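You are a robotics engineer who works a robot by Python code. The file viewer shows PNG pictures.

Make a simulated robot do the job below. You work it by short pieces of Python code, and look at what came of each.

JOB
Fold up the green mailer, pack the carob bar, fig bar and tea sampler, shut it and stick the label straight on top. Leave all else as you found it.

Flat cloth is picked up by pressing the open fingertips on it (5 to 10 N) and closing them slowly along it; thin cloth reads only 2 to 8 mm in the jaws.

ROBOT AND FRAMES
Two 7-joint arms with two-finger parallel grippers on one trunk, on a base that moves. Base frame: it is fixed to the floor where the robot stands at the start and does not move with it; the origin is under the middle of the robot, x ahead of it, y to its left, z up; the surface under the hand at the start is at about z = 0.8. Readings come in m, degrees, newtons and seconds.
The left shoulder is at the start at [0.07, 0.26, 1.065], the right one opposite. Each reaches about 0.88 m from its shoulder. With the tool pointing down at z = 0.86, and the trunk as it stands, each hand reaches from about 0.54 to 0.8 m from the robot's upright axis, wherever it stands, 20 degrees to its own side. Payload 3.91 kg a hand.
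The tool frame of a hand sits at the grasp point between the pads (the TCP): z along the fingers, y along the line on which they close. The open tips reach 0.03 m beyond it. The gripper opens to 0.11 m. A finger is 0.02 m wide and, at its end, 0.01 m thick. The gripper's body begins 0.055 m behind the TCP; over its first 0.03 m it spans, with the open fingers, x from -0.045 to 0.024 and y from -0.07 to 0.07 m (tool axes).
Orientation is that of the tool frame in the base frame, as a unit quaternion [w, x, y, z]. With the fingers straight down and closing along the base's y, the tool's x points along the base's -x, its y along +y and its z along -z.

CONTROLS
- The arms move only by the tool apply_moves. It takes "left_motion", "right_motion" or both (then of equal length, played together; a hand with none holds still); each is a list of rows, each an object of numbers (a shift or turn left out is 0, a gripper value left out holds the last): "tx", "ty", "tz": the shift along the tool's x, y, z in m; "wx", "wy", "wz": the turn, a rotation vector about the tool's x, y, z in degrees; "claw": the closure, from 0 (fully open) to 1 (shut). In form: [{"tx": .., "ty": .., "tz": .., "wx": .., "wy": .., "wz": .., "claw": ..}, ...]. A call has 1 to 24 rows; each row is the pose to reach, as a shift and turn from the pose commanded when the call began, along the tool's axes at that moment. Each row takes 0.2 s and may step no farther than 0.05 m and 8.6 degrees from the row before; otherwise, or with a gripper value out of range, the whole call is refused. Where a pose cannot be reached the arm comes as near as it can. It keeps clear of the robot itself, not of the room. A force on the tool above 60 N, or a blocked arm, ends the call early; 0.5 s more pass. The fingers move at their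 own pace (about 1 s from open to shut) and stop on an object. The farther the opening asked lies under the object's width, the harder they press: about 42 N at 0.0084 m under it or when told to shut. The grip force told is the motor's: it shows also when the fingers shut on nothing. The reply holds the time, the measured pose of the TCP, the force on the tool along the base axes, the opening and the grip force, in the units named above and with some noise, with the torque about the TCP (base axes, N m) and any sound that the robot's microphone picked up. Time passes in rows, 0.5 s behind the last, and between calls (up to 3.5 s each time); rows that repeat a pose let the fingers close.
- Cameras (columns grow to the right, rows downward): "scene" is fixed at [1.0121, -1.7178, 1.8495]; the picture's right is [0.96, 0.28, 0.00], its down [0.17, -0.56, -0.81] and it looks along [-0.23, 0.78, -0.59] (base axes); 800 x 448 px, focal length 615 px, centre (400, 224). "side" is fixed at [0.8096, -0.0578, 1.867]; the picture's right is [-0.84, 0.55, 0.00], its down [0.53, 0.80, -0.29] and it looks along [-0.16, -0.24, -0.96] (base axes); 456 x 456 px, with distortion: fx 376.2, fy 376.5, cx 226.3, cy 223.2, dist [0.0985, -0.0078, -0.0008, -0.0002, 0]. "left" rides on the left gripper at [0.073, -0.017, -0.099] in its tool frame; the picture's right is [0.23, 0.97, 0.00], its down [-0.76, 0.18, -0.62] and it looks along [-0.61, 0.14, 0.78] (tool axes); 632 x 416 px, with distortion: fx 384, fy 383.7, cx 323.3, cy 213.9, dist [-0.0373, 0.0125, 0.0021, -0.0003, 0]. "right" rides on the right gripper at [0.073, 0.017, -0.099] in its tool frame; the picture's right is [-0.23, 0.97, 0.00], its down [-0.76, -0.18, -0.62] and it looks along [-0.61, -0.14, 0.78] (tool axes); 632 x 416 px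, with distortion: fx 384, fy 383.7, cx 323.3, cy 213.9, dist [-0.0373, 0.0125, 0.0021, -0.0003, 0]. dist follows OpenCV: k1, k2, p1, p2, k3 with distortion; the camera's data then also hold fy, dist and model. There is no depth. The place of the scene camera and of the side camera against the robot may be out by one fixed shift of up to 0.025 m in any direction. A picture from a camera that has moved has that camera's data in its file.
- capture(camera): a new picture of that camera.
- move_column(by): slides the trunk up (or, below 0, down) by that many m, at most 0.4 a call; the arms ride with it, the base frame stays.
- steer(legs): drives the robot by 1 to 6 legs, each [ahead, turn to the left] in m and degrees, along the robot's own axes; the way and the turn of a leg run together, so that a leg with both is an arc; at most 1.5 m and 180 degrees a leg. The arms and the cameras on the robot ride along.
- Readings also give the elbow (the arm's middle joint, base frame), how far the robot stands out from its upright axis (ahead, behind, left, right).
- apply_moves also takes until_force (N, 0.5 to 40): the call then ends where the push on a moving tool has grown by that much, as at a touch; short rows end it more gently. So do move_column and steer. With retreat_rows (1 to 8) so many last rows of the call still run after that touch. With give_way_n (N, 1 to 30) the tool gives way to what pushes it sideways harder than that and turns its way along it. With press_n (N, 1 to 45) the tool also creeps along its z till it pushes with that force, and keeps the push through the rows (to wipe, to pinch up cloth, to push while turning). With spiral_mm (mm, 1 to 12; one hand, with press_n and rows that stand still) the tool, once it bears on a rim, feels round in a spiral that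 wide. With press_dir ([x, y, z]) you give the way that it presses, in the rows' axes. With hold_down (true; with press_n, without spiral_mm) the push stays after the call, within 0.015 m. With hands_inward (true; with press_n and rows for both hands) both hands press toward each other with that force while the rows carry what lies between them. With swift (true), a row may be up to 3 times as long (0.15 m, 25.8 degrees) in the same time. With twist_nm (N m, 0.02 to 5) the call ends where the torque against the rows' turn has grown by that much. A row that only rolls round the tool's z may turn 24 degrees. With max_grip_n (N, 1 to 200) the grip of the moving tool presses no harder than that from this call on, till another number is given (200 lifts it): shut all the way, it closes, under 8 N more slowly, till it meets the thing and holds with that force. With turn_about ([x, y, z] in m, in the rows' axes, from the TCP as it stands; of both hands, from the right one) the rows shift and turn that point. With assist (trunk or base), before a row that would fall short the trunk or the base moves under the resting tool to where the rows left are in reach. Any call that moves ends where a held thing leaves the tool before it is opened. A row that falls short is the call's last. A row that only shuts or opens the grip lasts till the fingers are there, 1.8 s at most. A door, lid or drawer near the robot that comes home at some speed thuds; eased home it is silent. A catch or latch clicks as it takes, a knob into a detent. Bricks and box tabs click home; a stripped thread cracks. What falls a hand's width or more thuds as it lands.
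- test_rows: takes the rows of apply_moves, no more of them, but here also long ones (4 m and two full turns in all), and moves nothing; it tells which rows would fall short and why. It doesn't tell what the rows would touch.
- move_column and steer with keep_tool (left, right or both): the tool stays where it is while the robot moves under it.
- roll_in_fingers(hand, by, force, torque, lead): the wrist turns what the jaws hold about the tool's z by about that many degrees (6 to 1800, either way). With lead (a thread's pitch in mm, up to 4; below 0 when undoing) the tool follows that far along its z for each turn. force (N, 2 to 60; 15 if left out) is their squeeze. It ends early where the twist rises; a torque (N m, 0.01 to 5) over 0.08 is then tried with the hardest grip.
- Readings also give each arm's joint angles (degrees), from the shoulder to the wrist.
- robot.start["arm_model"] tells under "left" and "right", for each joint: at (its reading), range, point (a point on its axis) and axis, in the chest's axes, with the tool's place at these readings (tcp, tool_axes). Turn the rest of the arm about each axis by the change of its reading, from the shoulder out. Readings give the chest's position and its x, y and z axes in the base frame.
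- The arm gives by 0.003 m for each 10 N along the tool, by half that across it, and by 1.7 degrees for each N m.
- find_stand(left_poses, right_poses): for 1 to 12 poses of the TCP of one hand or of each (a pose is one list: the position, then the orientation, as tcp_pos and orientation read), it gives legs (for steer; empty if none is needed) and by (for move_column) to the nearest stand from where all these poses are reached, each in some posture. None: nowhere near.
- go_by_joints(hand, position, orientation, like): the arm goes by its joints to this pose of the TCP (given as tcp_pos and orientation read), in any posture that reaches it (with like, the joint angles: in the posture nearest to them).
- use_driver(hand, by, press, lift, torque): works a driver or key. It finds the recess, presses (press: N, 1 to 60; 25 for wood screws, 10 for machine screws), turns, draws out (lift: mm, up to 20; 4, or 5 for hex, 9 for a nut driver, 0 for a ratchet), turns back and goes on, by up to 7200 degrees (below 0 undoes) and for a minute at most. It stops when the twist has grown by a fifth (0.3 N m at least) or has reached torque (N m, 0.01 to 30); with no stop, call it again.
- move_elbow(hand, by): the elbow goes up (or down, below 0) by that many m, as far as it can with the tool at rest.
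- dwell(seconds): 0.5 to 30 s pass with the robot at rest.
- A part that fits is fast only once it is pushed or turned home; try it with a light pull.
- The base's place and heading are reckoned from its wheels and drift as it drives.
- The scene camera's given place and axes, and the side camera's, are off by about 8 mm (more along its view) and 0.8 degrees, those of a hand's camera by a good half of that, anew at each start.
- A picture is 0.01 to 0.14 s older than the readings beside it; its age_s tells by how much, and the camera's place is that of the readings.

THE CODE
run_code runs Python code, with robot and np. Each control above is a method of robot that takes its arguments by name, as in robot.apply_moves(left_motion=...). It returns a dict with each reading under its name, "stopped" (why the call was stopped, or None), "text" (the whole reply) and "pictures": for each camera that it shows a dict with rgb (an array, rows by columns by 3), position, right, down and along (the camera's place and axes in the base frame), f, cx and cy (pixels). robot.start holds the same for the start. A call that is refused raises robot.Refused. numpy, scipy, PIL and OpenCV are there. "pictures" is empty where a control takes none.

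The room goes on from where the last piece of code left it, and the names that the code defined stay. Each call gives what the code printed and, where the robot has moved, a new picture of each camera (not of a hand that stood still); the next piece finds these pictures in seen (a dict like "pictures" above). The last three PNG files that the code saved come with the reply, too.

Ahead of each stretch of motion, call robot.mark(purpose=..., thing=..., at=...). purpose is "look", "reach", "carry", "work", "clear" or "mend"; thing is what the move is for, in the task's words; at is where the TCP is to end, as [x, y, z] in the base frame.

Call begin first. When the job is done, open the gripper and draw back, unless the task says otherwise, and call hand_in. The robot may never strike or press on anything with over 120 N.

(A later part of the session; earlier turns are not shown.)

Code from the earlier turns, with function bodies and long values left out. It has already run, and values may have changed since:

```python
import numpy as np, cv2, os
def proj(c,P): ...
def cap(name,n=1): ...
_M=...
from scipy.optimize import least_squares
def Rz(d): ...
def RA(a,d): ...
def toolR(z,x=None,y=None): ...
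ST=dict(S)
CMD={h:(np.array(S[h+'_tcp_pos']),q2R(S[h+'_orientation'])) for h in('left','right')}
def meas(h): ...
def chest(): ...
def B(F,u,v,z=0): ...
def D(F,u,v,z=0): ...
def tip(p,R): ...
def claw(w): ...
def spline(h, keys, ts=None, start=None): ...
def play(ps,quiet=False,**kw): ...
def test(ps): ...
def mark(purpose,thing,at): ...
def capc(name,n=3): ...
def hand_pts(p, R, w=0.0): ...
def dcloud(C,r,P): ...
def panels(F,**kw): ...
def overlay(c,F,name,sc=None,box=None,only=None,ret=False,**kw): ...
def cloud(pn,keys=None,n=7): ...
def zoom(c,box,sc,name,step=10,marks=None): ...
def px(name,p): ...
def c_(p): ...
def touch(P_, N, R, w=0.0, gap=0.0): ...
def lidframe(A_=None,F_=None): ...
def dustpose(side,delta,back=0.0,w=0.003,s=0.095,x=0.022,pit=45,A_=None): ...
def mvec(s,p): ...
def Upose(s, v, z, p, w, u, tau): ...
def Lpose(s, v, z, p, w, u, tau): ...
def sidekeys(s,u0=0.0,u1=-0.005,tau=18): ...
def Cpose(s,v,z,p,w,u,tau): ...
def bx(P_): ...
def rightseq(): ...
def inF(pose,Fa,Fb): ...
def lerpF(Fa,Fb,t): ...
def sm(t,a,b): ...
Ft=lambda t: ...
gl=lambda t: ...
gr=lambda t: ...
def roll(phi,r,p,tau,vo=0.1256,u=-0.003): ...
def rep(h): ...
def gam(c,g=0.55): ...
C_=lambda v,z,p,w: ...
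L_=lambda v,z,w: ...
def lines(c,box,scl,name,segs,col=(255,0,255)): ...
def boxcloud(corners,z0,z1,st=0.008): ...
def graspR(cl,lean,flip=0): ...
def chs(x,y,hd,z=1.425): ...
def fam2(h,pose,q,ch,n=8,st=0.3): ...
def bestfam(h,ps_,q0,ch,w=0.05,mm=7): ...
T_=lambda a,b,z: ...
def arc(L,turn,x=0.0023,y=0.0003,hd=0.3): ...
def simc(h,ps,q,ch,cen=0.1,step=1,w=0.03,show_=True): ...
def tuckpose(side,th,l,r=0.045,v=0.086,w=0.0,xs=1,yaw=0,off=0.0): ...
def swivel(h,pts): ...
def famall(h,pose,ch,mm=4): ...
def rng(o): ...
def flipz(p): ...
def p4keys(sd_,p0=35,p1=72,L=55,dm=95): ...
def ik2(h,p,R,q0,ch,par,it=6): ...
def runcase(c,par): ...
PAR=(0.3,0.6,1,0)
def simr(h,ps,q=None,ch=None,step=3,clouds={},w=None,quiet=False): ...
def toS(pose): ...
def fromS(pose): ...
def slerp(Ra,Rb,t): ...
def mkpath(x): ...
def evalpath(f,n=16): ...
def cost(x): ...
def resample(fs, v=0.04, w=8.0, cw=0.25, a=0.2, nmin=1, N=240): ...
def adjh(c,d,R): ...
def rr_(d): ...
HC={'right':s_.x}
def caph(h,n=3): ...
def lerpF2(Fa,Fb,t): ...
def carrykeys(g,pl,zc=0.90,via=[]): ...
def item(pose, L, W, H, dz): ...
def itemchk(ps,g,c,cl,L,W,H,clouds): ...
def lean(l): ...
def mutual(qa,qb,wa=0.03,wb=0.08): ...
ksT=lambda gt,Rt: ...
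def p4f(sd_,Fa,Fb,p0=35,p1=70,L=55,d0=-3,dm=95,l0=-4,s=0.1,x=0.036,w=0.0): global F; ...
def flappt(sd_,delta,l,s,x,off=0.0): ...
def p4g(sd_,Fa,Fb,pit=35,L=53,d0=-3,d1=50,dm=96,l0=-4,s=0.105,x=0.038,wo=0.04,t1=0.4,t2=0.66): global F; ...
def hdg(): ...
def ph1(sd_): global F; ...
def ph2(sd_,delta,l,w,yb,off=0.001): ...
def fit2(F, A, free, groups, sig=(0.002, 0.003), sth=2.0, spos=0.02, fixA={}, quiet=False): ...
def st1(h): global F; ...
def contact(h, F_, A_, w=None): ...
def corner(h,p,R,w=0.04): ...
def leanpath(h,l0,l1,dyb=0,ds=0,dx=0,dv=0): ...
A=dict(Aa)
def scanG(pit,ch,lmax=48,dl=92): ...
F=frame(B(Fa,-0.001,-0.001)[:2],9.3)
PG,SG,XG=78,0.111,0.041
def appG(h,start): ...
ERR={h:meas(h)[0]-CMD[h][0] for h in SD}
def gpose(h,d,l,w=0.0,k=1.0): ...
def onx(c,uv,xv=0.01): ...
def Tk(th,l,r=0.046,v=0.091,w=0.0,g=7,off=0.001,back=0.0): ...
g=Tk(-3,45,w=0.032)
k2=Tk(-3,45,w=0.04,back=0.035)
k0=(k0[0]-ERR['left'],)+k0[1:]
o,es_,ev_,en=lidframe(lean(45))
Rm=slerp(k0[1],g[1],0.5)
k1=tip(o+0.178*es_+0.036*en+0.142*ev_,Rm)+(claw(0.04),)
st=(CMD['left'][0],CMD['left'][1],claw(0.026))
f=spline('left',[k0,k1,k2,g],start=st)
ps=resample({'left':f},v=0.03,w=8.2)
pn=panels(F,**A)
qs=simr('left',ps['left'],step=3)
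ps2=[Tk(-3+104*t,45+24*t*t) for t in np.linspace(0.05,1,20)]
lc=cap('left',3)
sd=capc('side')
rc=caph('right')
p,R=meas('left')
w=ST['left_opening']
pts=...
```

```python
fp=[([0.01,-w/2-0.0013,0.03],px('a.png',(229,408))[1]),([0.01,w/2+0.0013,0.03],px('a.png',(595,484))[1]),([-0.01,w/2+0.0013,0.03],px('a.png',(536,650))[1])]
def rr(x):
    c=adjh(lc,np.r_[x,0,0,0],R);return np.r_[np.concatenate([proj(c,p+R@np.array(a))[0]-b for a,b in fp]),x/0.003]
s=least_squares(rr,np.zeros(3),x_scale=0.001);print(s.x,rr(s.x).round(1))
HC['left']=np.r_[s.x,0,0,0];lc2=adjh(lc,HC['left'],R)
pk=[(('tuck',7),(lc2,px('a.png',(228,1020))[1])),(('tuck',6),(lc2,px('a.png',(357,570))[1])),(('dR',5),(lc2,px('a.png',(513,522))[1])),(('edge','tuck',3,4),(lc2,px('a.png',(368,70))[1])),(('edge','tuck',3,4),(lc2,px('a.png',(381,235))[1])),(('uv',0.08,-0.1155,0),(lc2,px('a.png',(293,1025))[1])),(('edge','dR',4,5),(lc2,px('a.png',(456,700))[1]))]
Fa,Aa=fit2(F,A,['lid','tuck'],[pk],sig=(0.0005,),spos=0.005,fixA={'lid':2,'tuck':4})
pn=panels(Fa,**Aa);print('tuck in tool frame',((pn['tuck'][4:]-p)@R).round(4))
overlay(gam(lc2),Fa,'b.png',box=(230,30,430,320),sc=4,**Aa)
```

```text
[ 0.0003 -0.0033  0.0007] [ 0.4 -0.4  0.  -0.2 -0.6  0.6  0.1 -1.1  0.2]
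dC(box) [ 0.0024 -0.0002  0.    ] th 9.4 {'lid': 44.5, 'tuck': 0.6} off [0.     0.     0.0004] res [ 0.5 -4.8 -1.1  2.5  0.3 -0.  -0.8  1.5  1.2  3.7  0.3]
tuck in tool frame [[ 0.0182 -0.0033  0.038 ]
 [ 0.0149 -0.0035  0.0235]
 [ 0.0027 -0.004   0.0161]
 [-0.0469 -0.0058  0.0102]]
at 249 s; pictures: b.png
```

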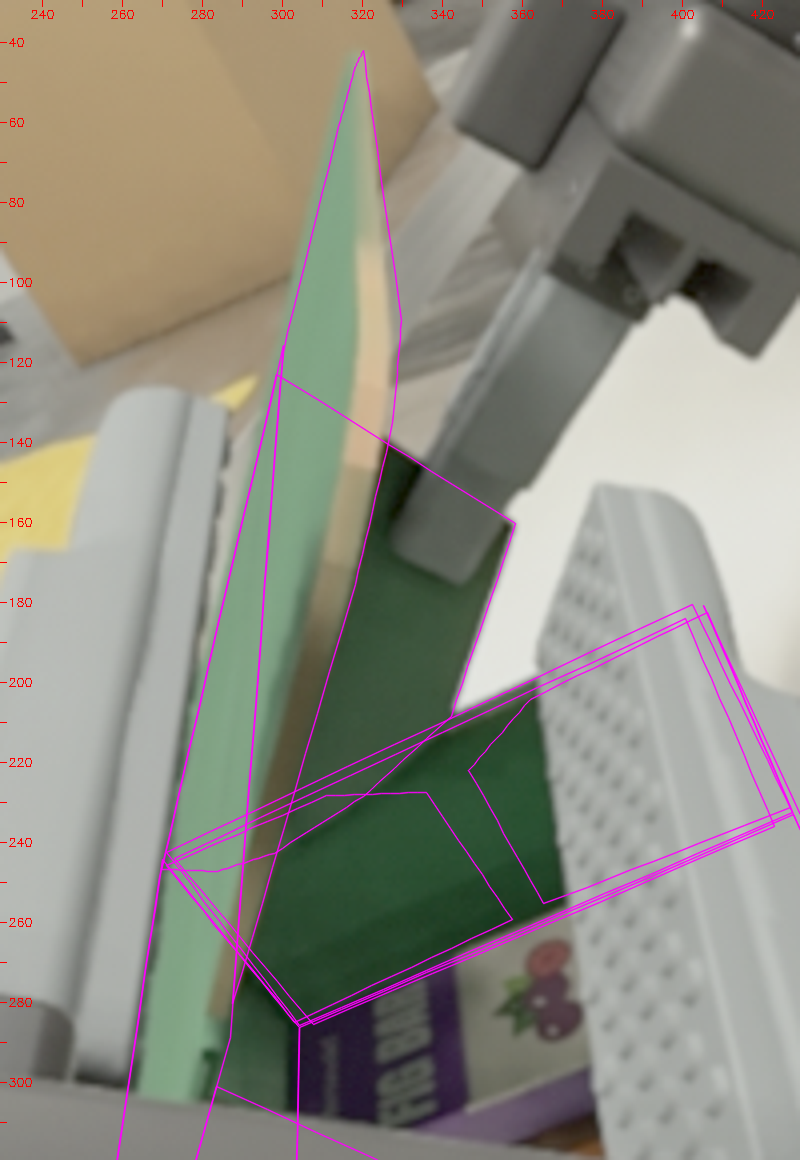

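```python
F=Fa;A=dict(Aa);F7=F;LT=A['lid']+A['back']-90;TH0=A['tuck']
ERR['left']=meas('left')[0]-CMD['left'][0]
def Tc(th,l,**kw):
    k=Tk(th,l,**kw);return (k[0]-ERR['left'],k[1],k[2])
g=Tc(TH0,LT,w=0.0);print((g[0]-CMD['left'][0])@CMD['left'][1])
mark('reach','tuck flap of the green mailer',g[0])
r=play({'left':[Tc(TH0,LT,w=0.024),g,g]},max_grip_n=200)
rep('left');rep('right')
RP=dustpose(-1,50,pit=78,A_=lean(0))[1]
def Pl(l,s=0.09,v=-0.03,gap=0.001,R=None):
    R=RP if R is None else R
    o,es_,ev_,en=lidframe(lean(l));k=touch(o+s*es_+v*ev_,-en,R,0.0,gap);return (k[0]-ERR['right'],k[1],1.0)
o,es_,ev_,en=lidframe(lean(LT))
R0=CMD['right'][1]
k0=(CMD['right'][0]-0.03*R0[:,2],R0,claw(0.026))
R1=Rz(42)@R0
k1=tip(o+0.168*es_+0.045*en-0.150*ev_,slerp(R1,RP,0.15))+(claw(0.02),)
k2=tip(B(F,-0.045,-0.15,0.185),slerp(R1,RP,0.65))+(1.0,)
e=Pl(60);k3=(e[0]+D(F,-0.005,-0.035,0.04),RP,1.0)
fr=spline('right',[k0,k1,k2,k3,e],start=(CMD['right'][0],R0,claw(0.026)))
def ang(t):
    k=sm(t,0.3,1.0)*0.5+0.5*np.clip((t-0.3)/0.7,0,1);return TH0+(100-TH0)*k,LT+(60-LT)*k
fl=lambda t:Tc(*ang(t))
ps=resample({'right':fr,'left':fl,'t':lambda t:(np.array([t*1e-4,0,0]),np.eye(3),0)},v=0.03,w=8.0)
ts=[k[0][0]*1e4 for k in ps.pop('t')]
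qr=simr('right',ps['right'],step=4);ql=simr('left',ps['left'],step=8);print(mutual(ql,qr,0.003,0.02))
for t,k in zip(ts,ps['right']):
    th,l=ang(t);pn=panels(F,**{**lean(l),'tuck':th});C,r_=hand_pts(k[0],k[1],0.11*(1-k[2]))
    print('   %.0f %.0f'%(th,l),bx(k[0]+0.03*k[1][:,2]).round(3),{n:round(dcloud(C,r_,cloud(pn,[n])),3) for n in ('dR','lid','tuck','sR')})
lc=caph('left');overlay(gam(lc),F,'a.png',box=(0,0,632,416),sc=2,**A)
```

```text
[-0.0034 -0.0052  0.0025]
t 249.8 stopped: None
left joints allow a turn about the tool's z of: [360.0, -60.0]
left tip [0.7134 0.1356 1.0237] err [-2.   2.9  1.2] 0.4 F [-0.2, 0.4, 0.0] T [0.09, 0.03, -0.2] open 0.0017 42.0 q [46, 30, -80, 61, -23, 66, 167] elb [0.4695, 0.4398, 1.1883]
right tip [ 0.774  -0.059   0.9271] err [ 1.4  2.8 -2.3] 0.3 F [1.3, -0.4, -0.5] T [-0.12, 0.21, -0.1] open 0.0023 19.2 q [69, 12, -134, 102, -26, -86, 160] elb [0.705, -0.267, 1.271]
left tipbox [-0.0558  0.0916  0.2207] F [-0.1  0.4  0. ] w 0.0017 42.0
right tipbox [-0.0277 -0.1102  0.1241] F [ 1.2 -0.6 -0.5] w 0.0023 19.2
   right 0 [  68.   13. -133.  104.  -24.  -88.  159.] 0.0000 [ 0.7  -0.27  1.27] card 0.232 table 0.119
   right 4 [  90.  -12. -147.  123.  -29.  -91.  172.] 0.2099 [ 0.7  -0.11  1.4 ] card 0.261 table 0.224
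   right 8 [  85.  -13. -147.  123.  -84. -100.  172.] 0.2979 [ 0.69 -0.11  1.37] card 0.236 table 0.239
   right 12 [  96.  -23. -147.  129.  -84.  -81.  172.] 0.3453 [ 0.66 -0.05  1.44] card 0.275 table 0.278
   right 16 [  97.   15. -140.  102.  -29.  -15.  133.] 0.0000 [ 0.74 -0.28  1.44] card 0.297 table 0.181
   right 20 [  87.    3. -132.   81.  -39.   -5.  132.] 0.0000 [ 0.73 -0.2   1.39] card 0.313 table 0.140
   right 21 [  85.    3. -130.   79.  -40.   -5.  131.] 0.0000 [ 0.73 -0.2   1.38] card 0.309 table 0.132
right min {'card': 0.199, 'table': 0.119, 'err': 0.353}
   left 0 [ 46.  29. -79.  59. -25.  67. 165.] 0.0000 [0.47 0.44 1.19] card 0.550 table 0.155
   left 8 [ 46.  29. -84.  59. -24.  66. 139.] 0.0000 [0.47 0.44 1.19] card 0.543 table 0.124
   left 16 [  46.   26. -100.   53.   -0.   65.   90.] 0.0000 [0.47 0.42 1.18] card 0.545 table 0.063
   left 21 [  45.   23. -103.   46.   11.   65.   70.] 0.0000 [0.48 0.4  1.17] card 0.554 table 0.040
left min {'card': 0.54, 'table': 0.04, 'err': 0.0}
[0.141, 0.146, 0.166, 0.107, 0.079, 0.09, 0.092, 0.09, 0.091, 0.091, 0.101, 0.111, 0.125, 0.211, 0.223, 0.213, 0.198, 0.179, 0.16, 0.139, 0.124, 0.119]
   1 43 [-0.036 -0.112  0.131] {'dR': 0.01, 'lid': 0.041, 'tuck': 0.027, 'sR': 0.052}
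   1 43 [-0.053 -0.112  0.141] {'dR': 0.018, 'lid': 0.047, 'tuck': 0.038, 'sR': 0.063}
   1 43 [-0.056 -0.122  0.152] {'dR': 0.021, 'lid': 0.043, 'tuck': 0.043, 'sR': 0.075}
   1 43 [-0.058 -0.129  0.155] {'dR': 0.025, 'lid': 0.045, 'tuck': 0.044, 'sR': 0.077}
   1 43 [-0.06  -0.136  0.157] {'dR': 0.031, 'lid': 0.048, 'tuck': 0.047, 'sR': 0.079}
   3 43 [-0.062 -0.141  0.159] {'dR': 0.037, 'lid': 0.051, 'tuck': 0.049, 'sR': 0.081}
   9 44 [-0.065 -0.147  0.161] {'dR': 0.044, 'lid': 0.053, 'tuck': 0.047, 'sR': 0.084}
   15 46 [-0.066 -0.149  0.164] {'dR': 0.048, 'lid': 0.052, 'tuck': 0.042, 'sR': 0.088}
   22 47 [-0.065 -0.15   0.167] {'dR': 0.049, 'lid': 0.05, 'tuck': 0.035, 'sR': 0.092}
   29 48 [-0.063 -0.15   0.171] {'dR': 0.048, 'lid': 0.045, 'tuck': 0.03, 'sR': 0.097}
   36 49 [-0.06  -0.151  0.176] {'dR': 0.046, 'lid': 0.041, 'tuck': 0.031, 'sR': 0.102}
   42 50 [-0.056 -0.151  0.181] {'dR': 0.044, 'lid': 0.039, 'tuck': 0.035, 'sR': 0.107}
   49 51 [-0.051 -0.151  0.184] {'dR': 0.042, 'lid': 0.038, 'tuck': 0.039, 'sR': 0.111}
   56 52 [-0.046 -0.15   0.185] {'dR': 0.041, 'lid': 0.037, 'tuck': 0.041, 'sR': 0.112}
   63 54 [-0.04  -0.146  0.184] {'dR': 0.036, 'lid': 0.033, 'tuck': 0.037, 'sR': 0.111}
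   69 55 [-0.03  -0.133  0.182] {'dR': 0.028, 'lid': 0.025, 'tuck': 0.028, 'sR': 0.107}
   76 56 [-0.018 -0.113  0.179] {'dR': 0.027, 'lid': 0.027, 'tuck': 0.027, 'sR': 0.104}
   83 57 [-0.006 -0.09   0.176] {'dR': 0.041, 'lid': 0.034, 'tuck': 0.038, 'sR': 0.104}
   90 58 [ 0.002 -0.066  0.171] {'dR': 0.056, 'lid': 0.037, 'tuck': 0.045, 'sR': 0.108}
   96 59 [ 0.005 -0.046  0.154] {'dR': 0.064, 'lid': 0.027, 'tuck': 0.045, 'sR': 0.105}
   99 60 [ 0.007 -0.035  0.138] {'dR': 0.069, 'lid': 0.014, 'tuck': 0.042, 'sR': 0.1}
   100 60 [ 0.007 -0.031  0.131] {'dR': 0.072, 'lid': 0.009, 'tuck': 0.041, 'sR': 0.099}
at 250 s; pictures: scene, left, side, a.png
```

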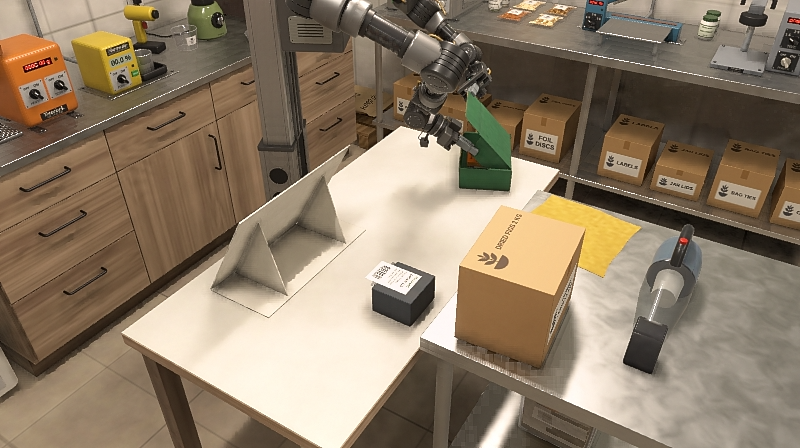

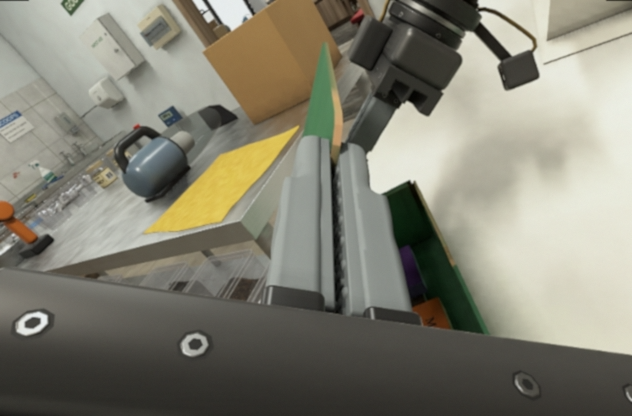

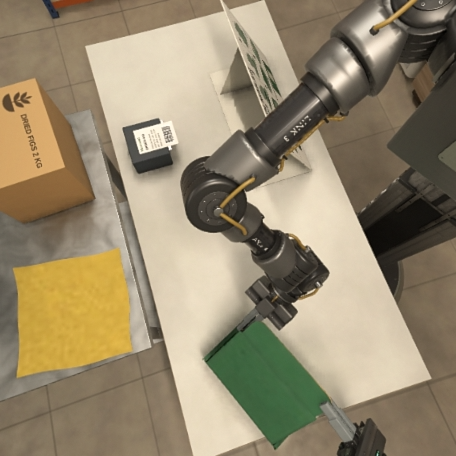

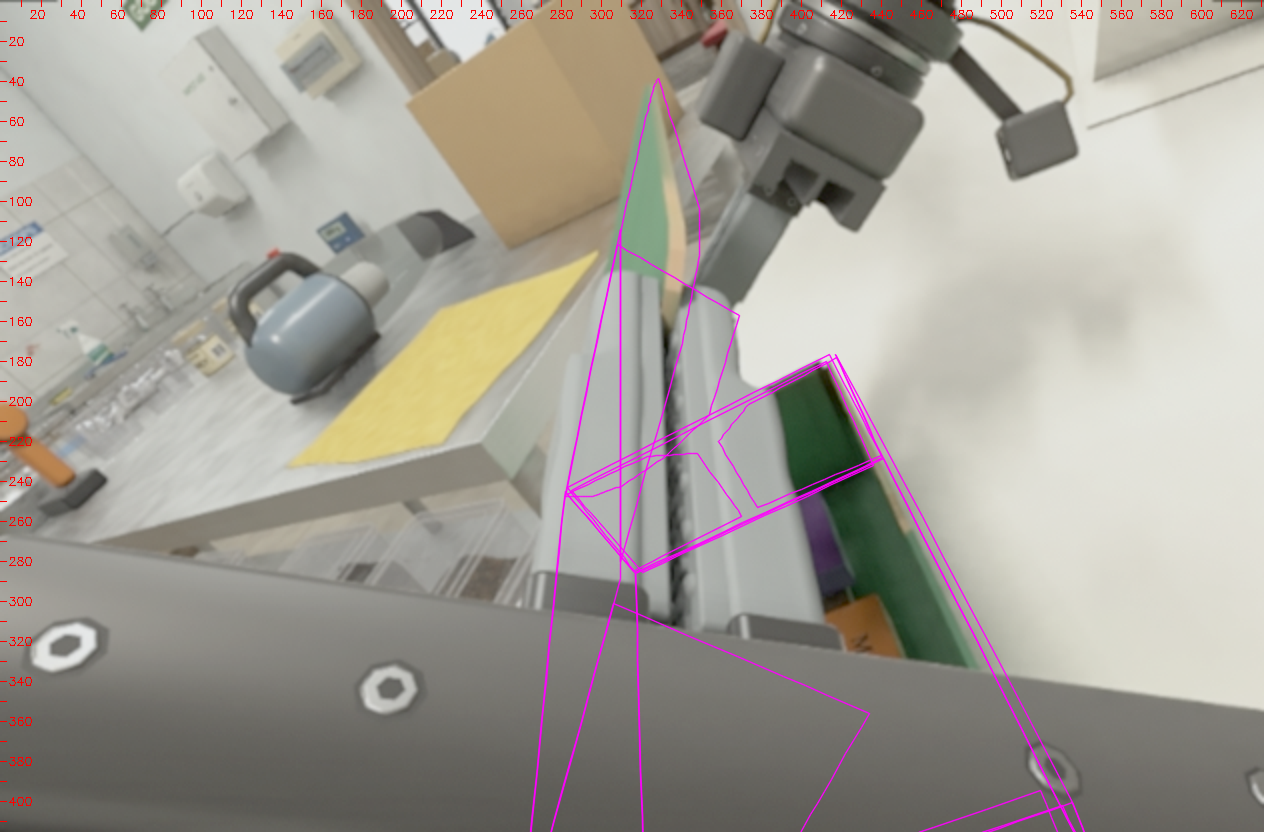

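```python
def rightpath(toe0=14,pu0=3):
    ev_=D(F,0,1,0)
    Ra=Rz(toe0)@RA(ev_,pu0)@R0
    t0=CMD['right'][0]+0.03*R0[:,2]
    k0=tip(t0-0.028*R0[:,2]+0.006*en-0.004*ev_,Ra)+(claw(0.028),)
    R1=Rz(42)@R0
    k1=tip(o+0.165*es_+0.045*en-0.150*ev_,slerp(R1,RP,0.2))+(claw(0.02),)
    k2=tip(B(F,-0.04,-0.145,0.18),slerp(R1,RP,0.7))+(1.0,)
    e=Pl(60);k3=(e[0]+D(F,-0.005,-0.03,0.032),RP,1.0)
    return spline('right',[k0,k1,k2,k3,e],start=(CMD['right'][0],R0,claw(0.028)))
print((RA(D(F,0,1,0),3)@R0)[:,2],R0[:,2])
for toe0,pu0 in((14,3),(20,5)):
    fr=rightpath(toe0,pu0)
    ps=resample({'right':fr,'left':fl,'t':lambda t:(np.array([t*1e-4,0,0]),np.eye(3),0)},v=0.03,w=8.0)
    ts=[k[0][0]*1e4 for k in ps.pop('t')]
    qr=simr('right',ps['right'],step=2);ql=simr('left',ps['left'],quiet=True);print(min(mutual(ql,qr,0.003,0.02)))
    for t,k in list(zip(ts,ps['right']))[:8]:
        th,l=ang(t);pn=panels(F,**{**lean(l),'tuck':th});C,r_=hand_pts(k[0],k[1],0.11*(1-k[2]))
        print('   %.0f %.0f'%(th,l),bx(k[0]+0.03*k[1][:,2]).round(3),{n:round(dcloud(C,r_,cloud(pn,[n])),3) for n in ('dR','lid','tuck','sR')})
    test(ps)
```

```text
[ 0.7992  0.1253 -0.5878] [ 0.8285  0.1302 -0.5447]
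   right 0 [  71.   11. -138.  104.  -23.  -86.  161.] 0.0000 [ 0.71 -0.26  1.28] card 0.228 table 0.117
   right 2 [  88.   -6. -147.  117.  -10.  -83.  172.] 0.1781 [ 0.71 -0.15  1.39] card 0.276 table 0.207
   right 4 [  89.  -19. -147.  125.  -48.  -95.  172.] 0.2637 [ 0.68 -0.07  1.39] card 0.257 table 0.226
   right 6 [  86.  -16. -147.  124.  -76.  -99.  172.] 0.2956 [ 0.68 -0.09  1.38] card 0.245 table 0.237
   right 8 [  87.  -19. -147.  125.  -84.  -94.  172.] 0.3338 [ 0.67 -0.07  1.38] card 0.254 table 0.253
   right 10 [  94.  -23. -147.  128.  -84.  -84.  172.] 0.3491 [ 0.66 -0.05  1.42] card 0.272 table 0.271
   right 12 [  94.   26. -143.  113.  -17.  -29.  121.] 0.0000 [ 0.73 -0.36  1.43] card 0.241 table 0.181
   right 14 [  94.   21. -138.  107.  -28.  -21.  128.] 0.0000 [ 0.74 -0.32  1.43] card 0.271 table 0.179
   right 16 [  92.   13. -133.   95.  -37.  -11.  132.] 0.0000 [ 0.74 -0.27  1.42] card 0.321 table 0.172
   right 18 [  88.    6. -129.   85.  -42.   -7.  131.] 0.0000 [ 0.73 -0.22  1.39] card 0.314 table 0.155
   right 20 [  84.    4. -126.   79.  -43.   -7.  128.] 0.0000 [ 0.73 -0.21  1.37] card 0.303 table 0.132
right min {'card': 0.217, 'table': 0.117, 'err': 0.357}
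left min {'card': 0.54, 'table': 0.04, 'err': 0.0}
0.051
   1 43 [-0.035 -0.113  0.128] {'dR': 0.011, 'lid': 0.043, 'tuck': 0.026, 'sR': 0.05}
   1 43 [-0.048 -0.113  0.132] {'dR': 0.013, 'lid': 0.05, 'tuck': 0.035, 'sR': 0.054}
   1 43 [-0.058 -0.117  0.139] {'dR': 0.02, 'lid': 0.053, 'tuck': 0.043, 'sR': 0.062}
   1 43 [-0.06  -0.126  0.145] {'dR': 0.025, 'lid': 0.053, 'tuck': 0.049, 'sR': 0.067}
   1 43 [-0.062 -0.135  0.15 ] {'dR': 0.032, 'lid': 0.055, 'tuck': 0.054, 'sR': 0.072}
   7 44 [-0.064 -0.145  0.157] {'dR': 0.041, 'lid': 0.054, 'tuck': 0.05, 'sR': 0.079}
   14 45 [-0.064 -0.149  0.161] {'dR': 0.045, 'lid': 0.052, 'tuck': 0.044, 'sR': 0.086}
   20 46 [-0.063 -0.15   0.166] {'dR': 0.046, 'lid': 0.048, 'tuck': 0.036, 'sR': 0.091}
right hand would fall short: row 3, 4, 5, 6, 7, 8, 9, 10, 11, 12, 13, 14 (row 3: joint 3, 7 at its end (1 is at the shoulder); short by 0.012 m and 8.0 degrees; another posture of the arm reaches the last pose; with assist the robot looks for a place from which the rows are in reach)
   right 0 [  71.   11. -138.  104.  -23.  -85.  161.] 0.0000 [ 0.71 -0.26  1.28] card 0.230 table 0.117
   right 2 [  88.   -5. -147.  115.   -8.  -80.  172.] 0.1816 [ 0.71 -0.15  1.38] card 0.282 table 0.206
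   right 4 [  90.  -21. -147.  126.  -45.  -95.  172.] 0.2760 [ 0.67 -0.06  1.4 ] card 0.265 table 0.231
   right 6 [  86.  -16. -147.  125.  -76.  -99.  172.] 0.2971 [ 0.68 -0.09  1.38] card 0.245 table 0.237
   right 8 [  88.  -19. -147.  125.  -84.  -94.  172.] 0.3349 [ 0.67 -0.07  1.39] card 0.255 table 0.253
   right 10 [  95.  -23. -147.  128.  -84.  -83.  172.] 0.3486 [ 0.66 -0.05  1.43] card 0.274 table 0.273
   right 12 [  94.   26. -142.  113.  -17.  -29.  121.] 0.0000 [ 0.73 -0.36  1.43] card 0.242 table 0.181
   right 14 [  94.   21. -138.  107.  -28.  -21.  128.] 0.0000 [ 0.74 -0.32  1.43] card 0.272 table 0.179
   right 16 [  92.   13. -132.   95.  -38.  -11.  132.] 0.0000 [ 0.74 -0.27  1.42] card 0.320 table 0.172
   right 18 [  88.    6. -128.   84.  -42.   -7.  131.] 0.0000 [ 0.73 -0.22  1.39] card 0.313 table 0.155
   right 20 [  83.    4. -126.   78.  -44.   -7.  128.] 0.0000 [ 0.73 -0.21  1.36] card 0.302 table 0.132
right min {'card': 0.221, 'table': 0.117, 'err': 0.356}
left min {'card': 0.54, 'table': 0.04, 'err': 0.0}
0.046
   1 43 [-0.033 -0.112  0.127] {'dR': 0.012, 'lid': 0.042, 'tuck': 0.025, 'sR': 0.049}
   1 43 [-0.043 -0.111  0.129] {'dR': 0.011, 'lid': 0.049, 'tuck': 0.031, 'sR': 0.051}
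   1 43 [-0.054 -0.113  0.134] {'dR': 0.017, 'lid': 0.052, 'tuck': 0.038, 'sR': 0.056}
   1 43 [-0.058 -0.119  0.14 ] {'dR': 0.022, 'lid': 0.052, 'tuck': 0.043, 'sR': 0.063}
   1 43 [-0.061 -0.13   0.147] {'dR': 0.028, 'lid': 0.052, 'tuck': 0.052, 'sR': 0.069}
   8 44 [-0.063 -0.142  0.155] {'dR': 0.038, 'lid': 0.053, 'tuck': 0.049, 'sR': 0.078}
   14 45 [-0.064 -0.149  0.162] {'dR': 0.045, 'lid': 0.052, 'tuck': 0.043, 'sR': 0.086}
   21 46 [-0.063 -0.15   0.166] {'dR': 0.046, 'lid': 0.048, 'tuck': 0.036, 'sR': 0.091}
right hand would fall short: row 3, 4, 5, 6, 7, 8, 9, 10, 11, 12, 13, 14 (row 3: joint 3, 7 at its end (1 is at the shoulder); short by 0.011 m and 8.0 degrees; another posture of the arm reaches the last pose; with assist the robot looks for a place from which the rows are in reach)
at 250 s; pictures: scene, side
```

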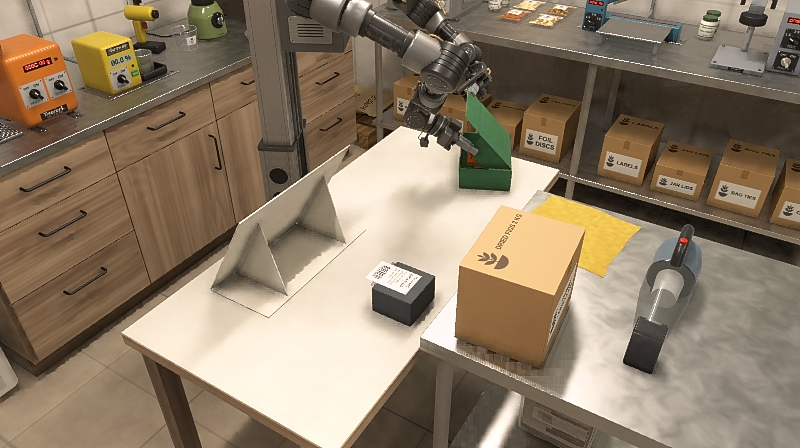

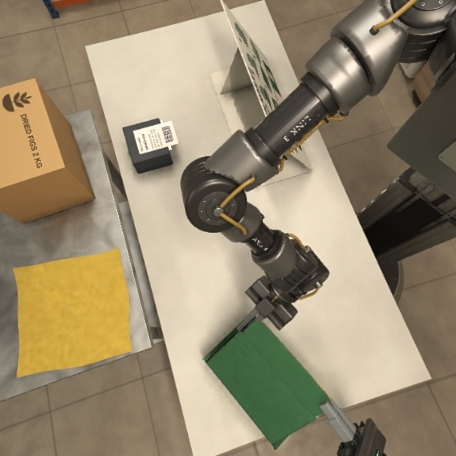

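```python
ev_=D(F,0,1,0);t0=CMD['right'][0]+0.03*R0[:,2]
def rightpath(P_):
    toe0,pu0,ro0,toe1,pu1,ro1,k2f,bk=P_
    Ra=Rz(toe0)@RA(ev_,pu0)@R0@Rz(ro0)
    k0=tip(t0-bk*R0[:,2]+(0.036-bk)*en-0.004*ev_,Ra)+(claw(0.028),)
    R1=Rz(toe1)@RA(ev_,pu1)@R0@Rz(ro1)
    k1=tip(o+0.155*es_+0.045*en-0.155*ev_,R1)+(claw(0.02),)
    k2=tip(B(F,-0.03,-0.15,0.175),slerp(R1,RP,k2f))+(1.0,)
    e=Pl(60);k3=(e[0]+D(F,-0.005,-0.03,0.032),RP,1.0)
    return spline('right',[k0,k1,k2,k3,e],start=(CMD['right'][0],R0,claw(0.028)))
def score(P_):
    fr=rightpath(P_);ps_=resample({'right':fr},v=0.03,w=8.0,N=60)['right'];q=np.array(ST['right_joint angles']);em=0;mg=99;rg=_M['right']['rg'];dq=0
    for x_ in ps_:
        q2,e,pts=ik2('right',x_[0],x_[1],q,chest(),PAR,it=1);dq=max(dq,np.abs(q2-q).max());q=q2;em=max(em,e);mg=min(mg,(q-rg[:,0]).min(),(rg[:,1]-q).min())
    return em,mg,dq,len(ps_)
res=[]
for toe0 in(0,8):
  for ro0 in(-15,-6,6):
    for toe1,pu1 in((25,5),(25,20),(10,15),(40,10)):
      for ro1 in(-35,-15,15):
        P_=(toe0,3,ro0,toe1,pu1,ro1,0.55,0.026);res.append((score(P_),P_))
res.sort(key=lambda x:(x[0][0]>0.002,-x[0][1]))
for x in res[:12]: print(np.round(x[0],3),x[1])
```

```text
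[ 0.    14.095  8.804 16.   ] (0, 3, -6, 10, 15, 15, 0.55, 0.026)
[ 0.    13.835  8.457 18.   ] (0, 3, -15, 10, 15, 15, 0.55, 0.026)
[ 0.    12.238 11.396 15.   ] (0, 3, 6, 10, 15, 15, 0.55, 0.026)
[ 0.     3.719 13.885 14.   ] (0, 3, -15, 10, 15, -15, 0.55, 0.026)
[ 0.     2.036 13.929 14.   ] (0, 3, -6, 10, 15, -15, 0.55, 0.026)
[ 0.     1.304 13.772 16.   ] (0, 3, 6, 10, 15, -15, 0.55, 0.026)
[ 0.     0.492  8.054 20.   ] (8, 3, -15, 10, 15, 15, 0.55, 0.026)
[ 0.001  0.     8.285 18.   ] (8, 3, -6, 10, 15, 15, 0.55, 0.026)
[ 0.302  0.    47.047 19.   ] (0, 3, -15, 25, 5, -35, 0.55, 0.026)
[ 0.315  0.    41.233 17.   ] (0, 3, -15, 25, 5, -15, 0.55, 0.026)
[ 0.344  0.    44.601 18.   ] (0, 3, -15, 25, 5, 15, 0.55, 0.026)
[ 0.3    0.    41.394 18.   ] (0, 3, -15, 25, 20, -35, 0.55, 0.026)
at 250 s; pictures: none, as the robot has not moved
```

```python
def rightpath2():
    Ra=RA(ev_,3)@R0
    k0=tip(t0-0.026*R0[:,2]+0.010*en-0.005*ev_,Ra)+(claw(0.028),)
    R1=Rz(8)@RA(ev_,13)@R0@Rz(8)
    k1=tip(o+0.14*es_+0.05*en-0.178*ev_,R1)+(claw(0.015),)
    k2=tip(B(F,-0.025,-0.165,0.172),slerp(R1,RP,0.55))+(1.0,)
    e=Pl(60);k3=(e[0]+D(F,-0.003,-0.035,0.032),slerp(R1,RP,0.95),1.0)
    return spline('right',[k0,k1,k2,k3,e],start=(CMD['right'][0],R0,claw(0.028)))
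fr=rightpath2()
def ang(t):
    x=np.clip((t-0.25)/0.75,0,1);k=0.5*x+0.5*sm(x,0,1);return TH0+(100-TH0)*k,LT+(60-LT)*k
ps=resample({'right':fr,'left':fl,'t':lambda t:(np.array([t*1e-4,0,0]),np.eye(3),0)},v=0.03,w=7.5)
ts=[k[0][0]*1e4 for k in ps.pop('t')]
qr=simr('right',ps['right'],step=2);ql=simr('left',ps['left'],quiet=True);print(min(mutual(ql,qr,0.003,0.02)))
for t,k in list(zip(ts,ps['right'])):
    th,l=ang(t);pn=panels(F,**{**lean(l),'tuck':th});C,r_=hand_pts(k[0],k[1],0.11*(1-k[2]))
    print('   %.0f %.0f'%(th,l),bx(k[0]+0.03*k[1][:,2]).round(3),{n:round(dcloud(C,r_,cloud(pn,[n])),3) for n in ('dR','lid','tuck','sR')})
test(ps)
```

```text
right 0 [  68.   13. -133.  104.  -24.  -88.  158.] 0.0000 [ 0.7  -0.28  1.27] card 0.233 table 0.118
   right 2 [  71.   19. -133.  112.  -24.  -84.  158.] 0.0000 [ 0.71 -0.31  1.29] card 0.200 table 0.136
   right 4 [  79.   28. -141.  115.   -4.  -67.  143.] 0.0000 [ 0.72 -0.37  1.34] card 0.183 table 0.144
   right 6 [  80.   32. -132.  115.  -20.  -57.  143.] 0.0000 [ 0.71 -0.39  1.35] card 0.205 table 0.157
   right 8 [  82.   33. -128.  114.  -29.  -49.  141.] 0.0000 [ 0.71 -0.39  1.36] card 0.226 table 0.167
   right 10 [  83.   32. -124.  112.  -35.  -42.  138.] 0.0000 [ 0.72 -0.39  1.37] card 0.240 table 0.172
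   right 12 [  83.   31. -121.  109.  -40.  -36.  135.] 0.0000 [ 0.72 -0.38  1.37] card 0.253 table 0.173
   right 14 [  83.   27. -118.  103.  -45.  -28.  132.] 0.0000 [ 0.73 -0.36  1.37] card 0.279 table 0.171
   right 16 [  82.   21. -115.   95.  -50.  -21.  128.] 0.0000 [ 0.73 -0.31  1.36] card 0.289 table 0.169
   right 18 [  81.   14. -113.   87.  -53.  -15.  125.] 0.0000 [ 0.73 -0.27  1.36] card 0.290 table 0.164
   right 20 [  78.    9. -112.   78.  -53.  -13.  121.] 0.0000 [ 0.72 -0.23  1.34] card 0.284 table 0.139
   right 21 [  77.    8. -112.   76.  -54.  -13.  120.] 0.0000 [ 0.72 -0.23  1.33] card 0.281 table 0.132
right min {'card': 0.182, 'table': 0.118, 'err': 0.0}
left min {'card': 0.54, 'table': 0.04, 'err': 0.0}
0.119
   1 43 [-0.037 -0.112  0.128] {'dR': 0.011, 'lid': 0.044, 'tuck': 0.028, 'sR': 0.05}
   1 43 [-0.056 -0.115  0.133] {'dR': 0.015, 'lid': 0.054, 'tuck': 0.04, 'sR': 0.055}
   1 43 [-0.058 -0.139  0.137] {'dR': 0.016, 'lid': 0.053, 'tuck': 0.042, 'sR': 0.06}
   1 43 [-0.055 -0.166  0.14 ] {'dR': 0.036, 'lid': 0.059, 'tuck': 0.046, 'sR': 0.069}
   3 43 [-0.047 -0.178  0.145] {'dR': 0.049, 'lid': 0.062, 'tuck': 0.037, 'sR': 0.081}
   9 44 [-0.042 -0.177  0.151] {'dR': 0.05, 'lid': 0.057, 'tuck': 0.029, 'sR': 0.088}
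   15 45 [-0.039 -0.176  0.157] {'dR': 0.05, 'lid': 0.053, 'tuck': 0.03, 'sR': 0.093}
   21 47 [-0.036 -0.174  0.162] {'dR': 0.049, 'lid': 0.05, 'tuck': 0.037, 'sR': 0.097}
   27 48 [-0.033 -0.172  0.166] {'dR': 0.048, 'lid': 0.047, 'tuck': 0.047, 'sR': 0.1}
   33 49 [-0.03  -0.17   0.169] {'dR': 0.046, 'lid': 0.045, 'tuck': 0.05, 'sR': 0.103}
   40 50 [-0.028 -0.168  0.171] {'dR': 0.044, 'lid': 0.044, 'tuck': 0.049, 'sR': 0.104}
   46 51 [-0.026 -0.166  0.172] {'dR': 0.043, 'lid': 0.042, 'tuck': 0.047, 'sR': 0.104}
   52 52 [-0.023 -0.161  0.172] {'dR': 0.039, 'lid': 0.039, 'tuck': 0.044, 'sR': 0.102}
   58 53 [-0.019 -0.152  0.171] {'dR': 0.032, 'lid': 0.032, 'tuck': 0.038, 'sR': 0.098}
   64 54 [-0.014 -0.138  0.17 ] {'dR': 0.025, 'lid': 0.025, 'tuck': 0.03, 'sR': 0.095}
   70 55 [-0.008 -0.121  0.169] {'dR': 0.022, 'lid': 0.021, 'tuck': 0.028, 'sR': 0.093}
   76 56 [-0.003 -0.102  0.167] {'dR': 0.028, 'lid': 0.025, 'tuck': 0.033, 'sR': 0.093}
   83 57 [ 0.002 -0.083  0.165] {'dR': 0.039, 'lid': 0.029, 'tuck': 0.04, 'sR': 0.096}
   89 58 [ 0.005 -0.065  0.163] {'dR': 0.052, 'lid': 0.031, 'tuck': 0.044, 'sR': 0.101}
   95 59 [ 0.007 -0.048  0.152] {'dR': 0.062, 'lid': 0.025, 'tuck': 0.046, 'sR': 0.101}
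   99 60 [ 0.007 -0.036  0.137] {'dR': 0.068, 'lid': 0.014, 'tuck': 0.042, 'sR': 0.099}
   100 60 [ 0.007 -0.031  0.131] {'dR': 0.072, 'lid': 0.009, 'tuck': 0.041, 'sR': 0.099}
every row is in reach
at 250 s; pictures: scene, side
```

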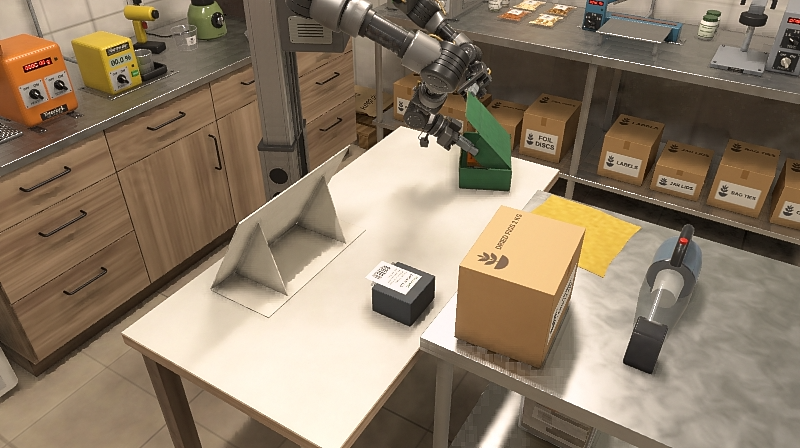

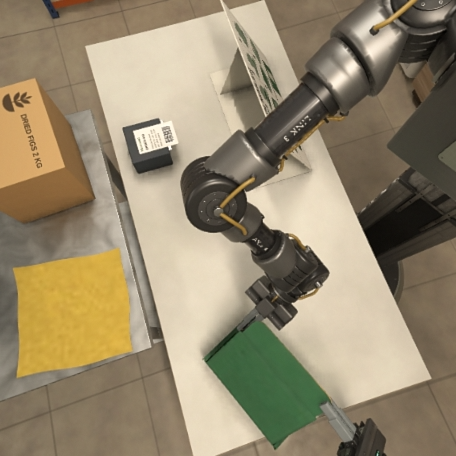

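```python
mark('work','tuck flap of the green mailer',ps['left'][-1][0])
first={'right':(CMD['right'][0],CMD['right'][1],claw(0.028)),'left':(CMD['left'][0],CMD['left'][1],1.0)}
r=play({h:[first[h]]+ps[h] for h in ps})
rep('left');rep('right')
A.update(dR=89,tuck=100,lid=60+90-A['back'])
lc=caph('left');sd=capc('side');sc=capc('scene');rc=caph('right')
overlay(gam(lc),F,'a.png',box=(0,0,632,416),sc=2,**A)
overlay(gam(rc),F,'b.png',box=(0,0,632,416),sc=2,**A)
overlay(sc,F,'c.png',**A)
```

```text
t 255.8 stopped: None
left joints allow a turn about the tool's z of: [290.0, -160.0] | right joints allow a turn about the tool's z of: [80.0, -310.0]
left tip [0.7013 0.1336 0.9104] err [-0.4  3.2  0.6] 0.7 F [-0.8, 2.6, 0.7] T [0.01, 0.18, 0.08] open 0.0017 42.3 q [45, 24, -105, 48, 15, 64, 73] elb [0.4737, 0.4052, 1.1663]
right tip [0.797  0.0278 0.9323] err [ 1.5  2.9 -1.3] 0.1 F [1.6, -0.3, 2.3] T [-0.04, 0.0, -0.04] open 0.0001 0.0 q [81, 5, -122, 77, -47, -9, 125] elb [0.7227, -0.2132, 1.3515]
left tipbox [-0.068   0.0917  0.1074] F [-0.4  2.7  0.7] w 0.0017 42.3
right tipbox [ 0.0092 -0.0283  0.1293] F [ 1.5 -0.6  2.3] w 0.0001 0.0
at 256 s; pictures: scene, right, left, side, a.png, b.png, c.png
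```

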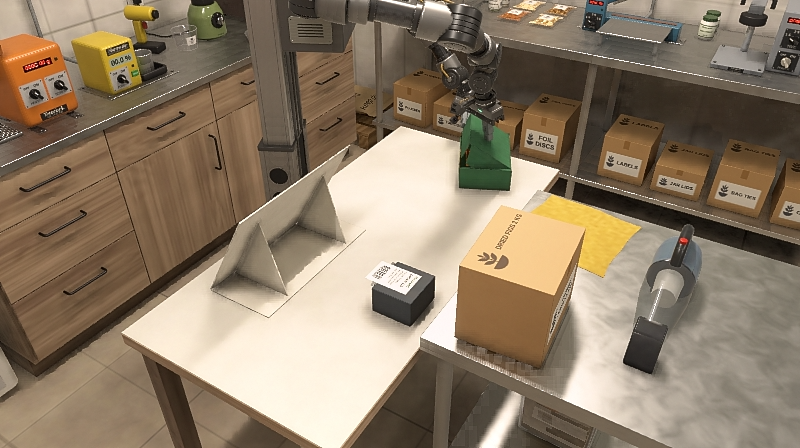

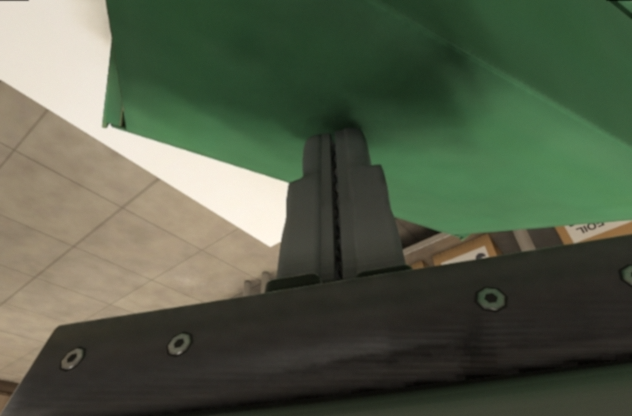

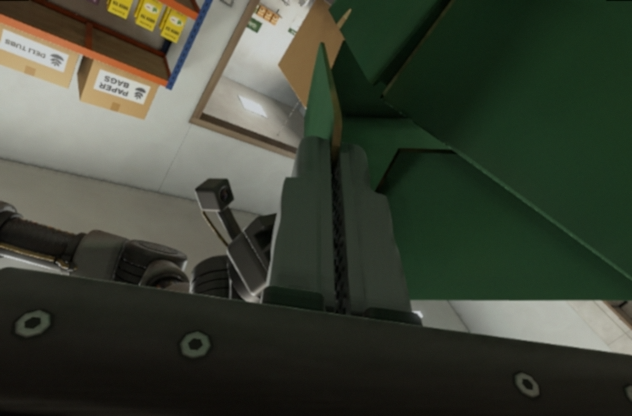

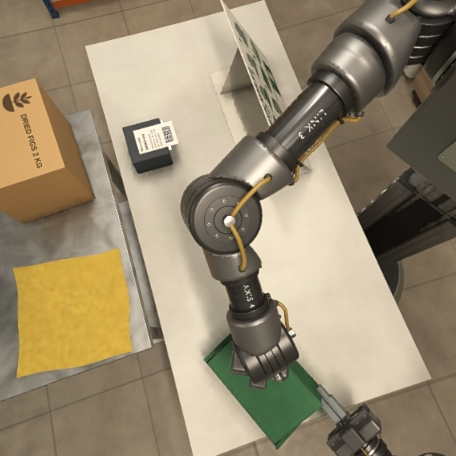

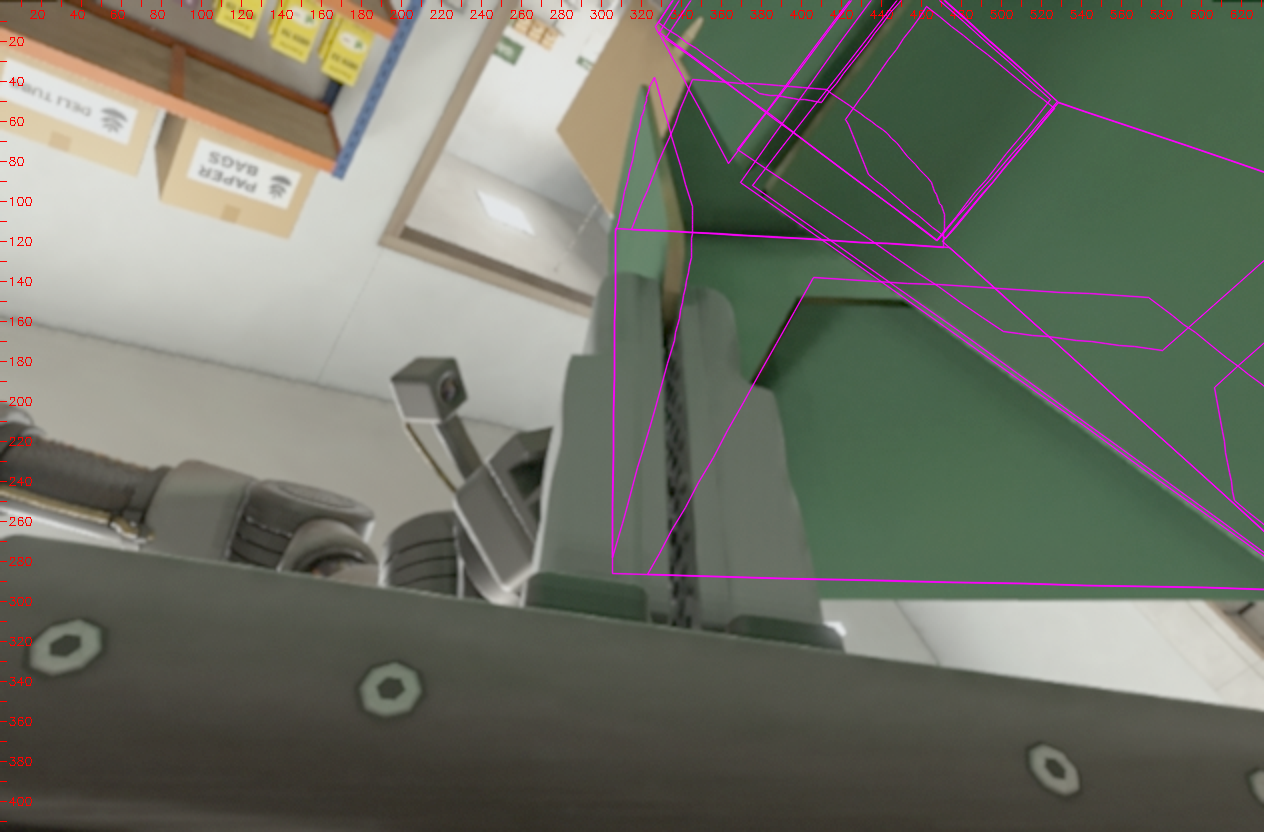

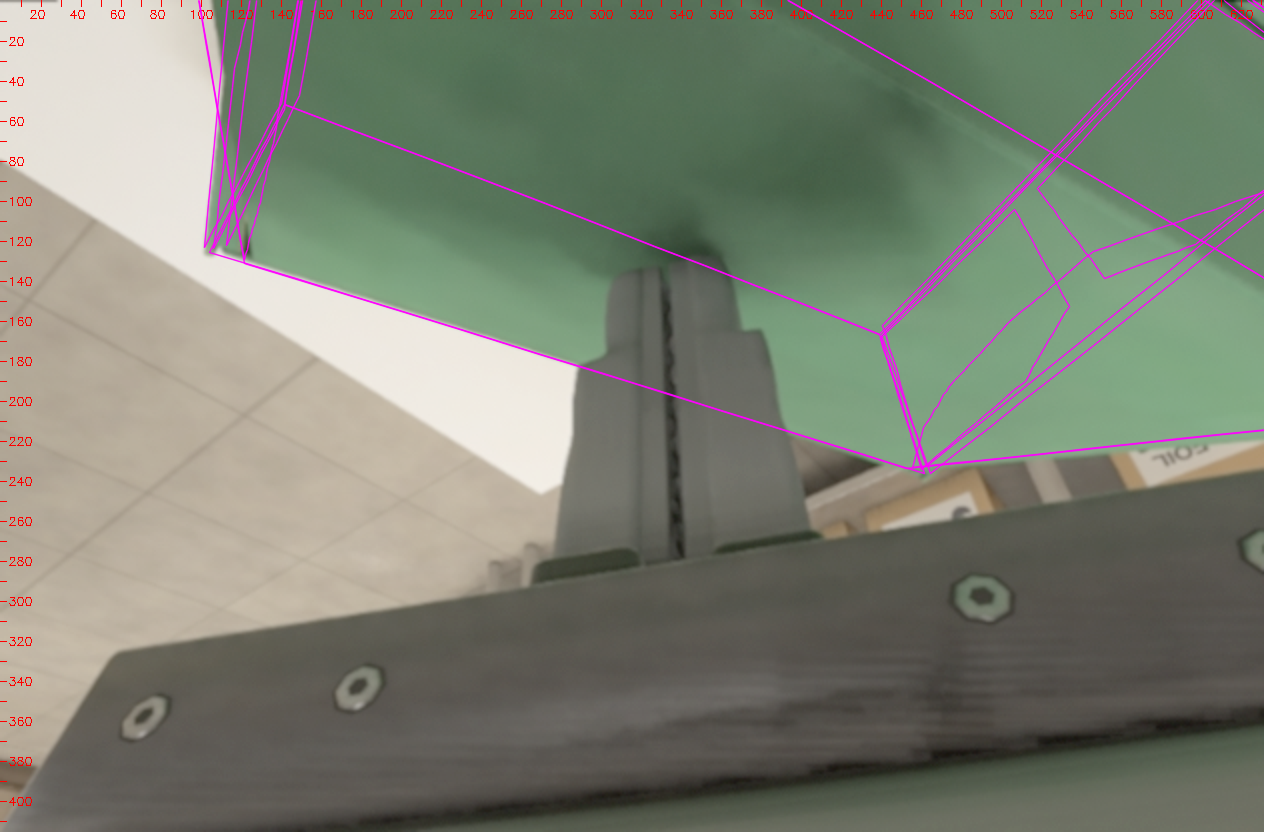

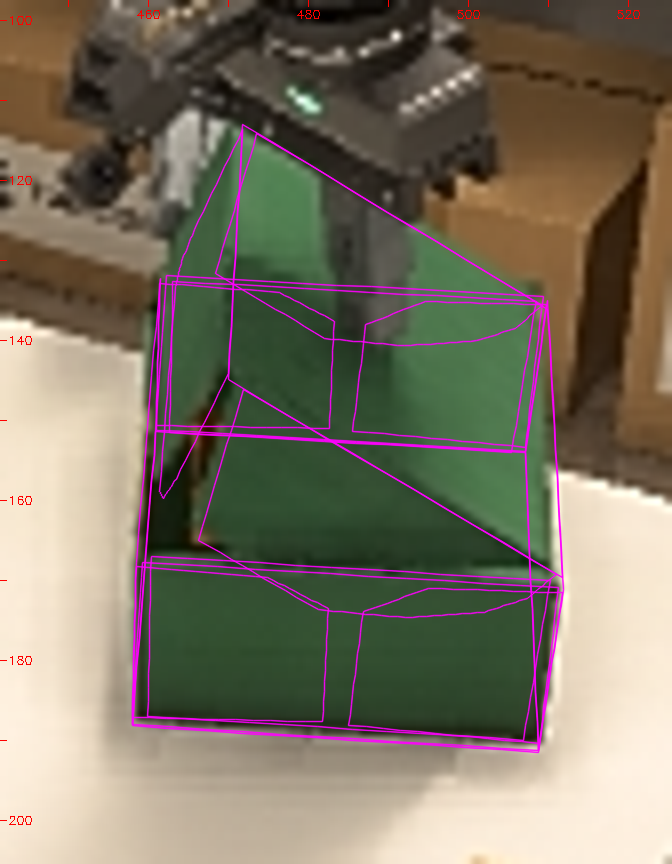

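```python
zoom(gam(lc,0.45),(290,0,490,210),5,'a.png',step=10)
zoom(gam(rc,0.5),(432,0,632,250),4,'b.png',step=10)
zoom(gam(sd,0.7),(240,310,345,425),9,'c.png',step=10)
```

```text
at 256 s; pictures: a.png, b.png, c.png
```

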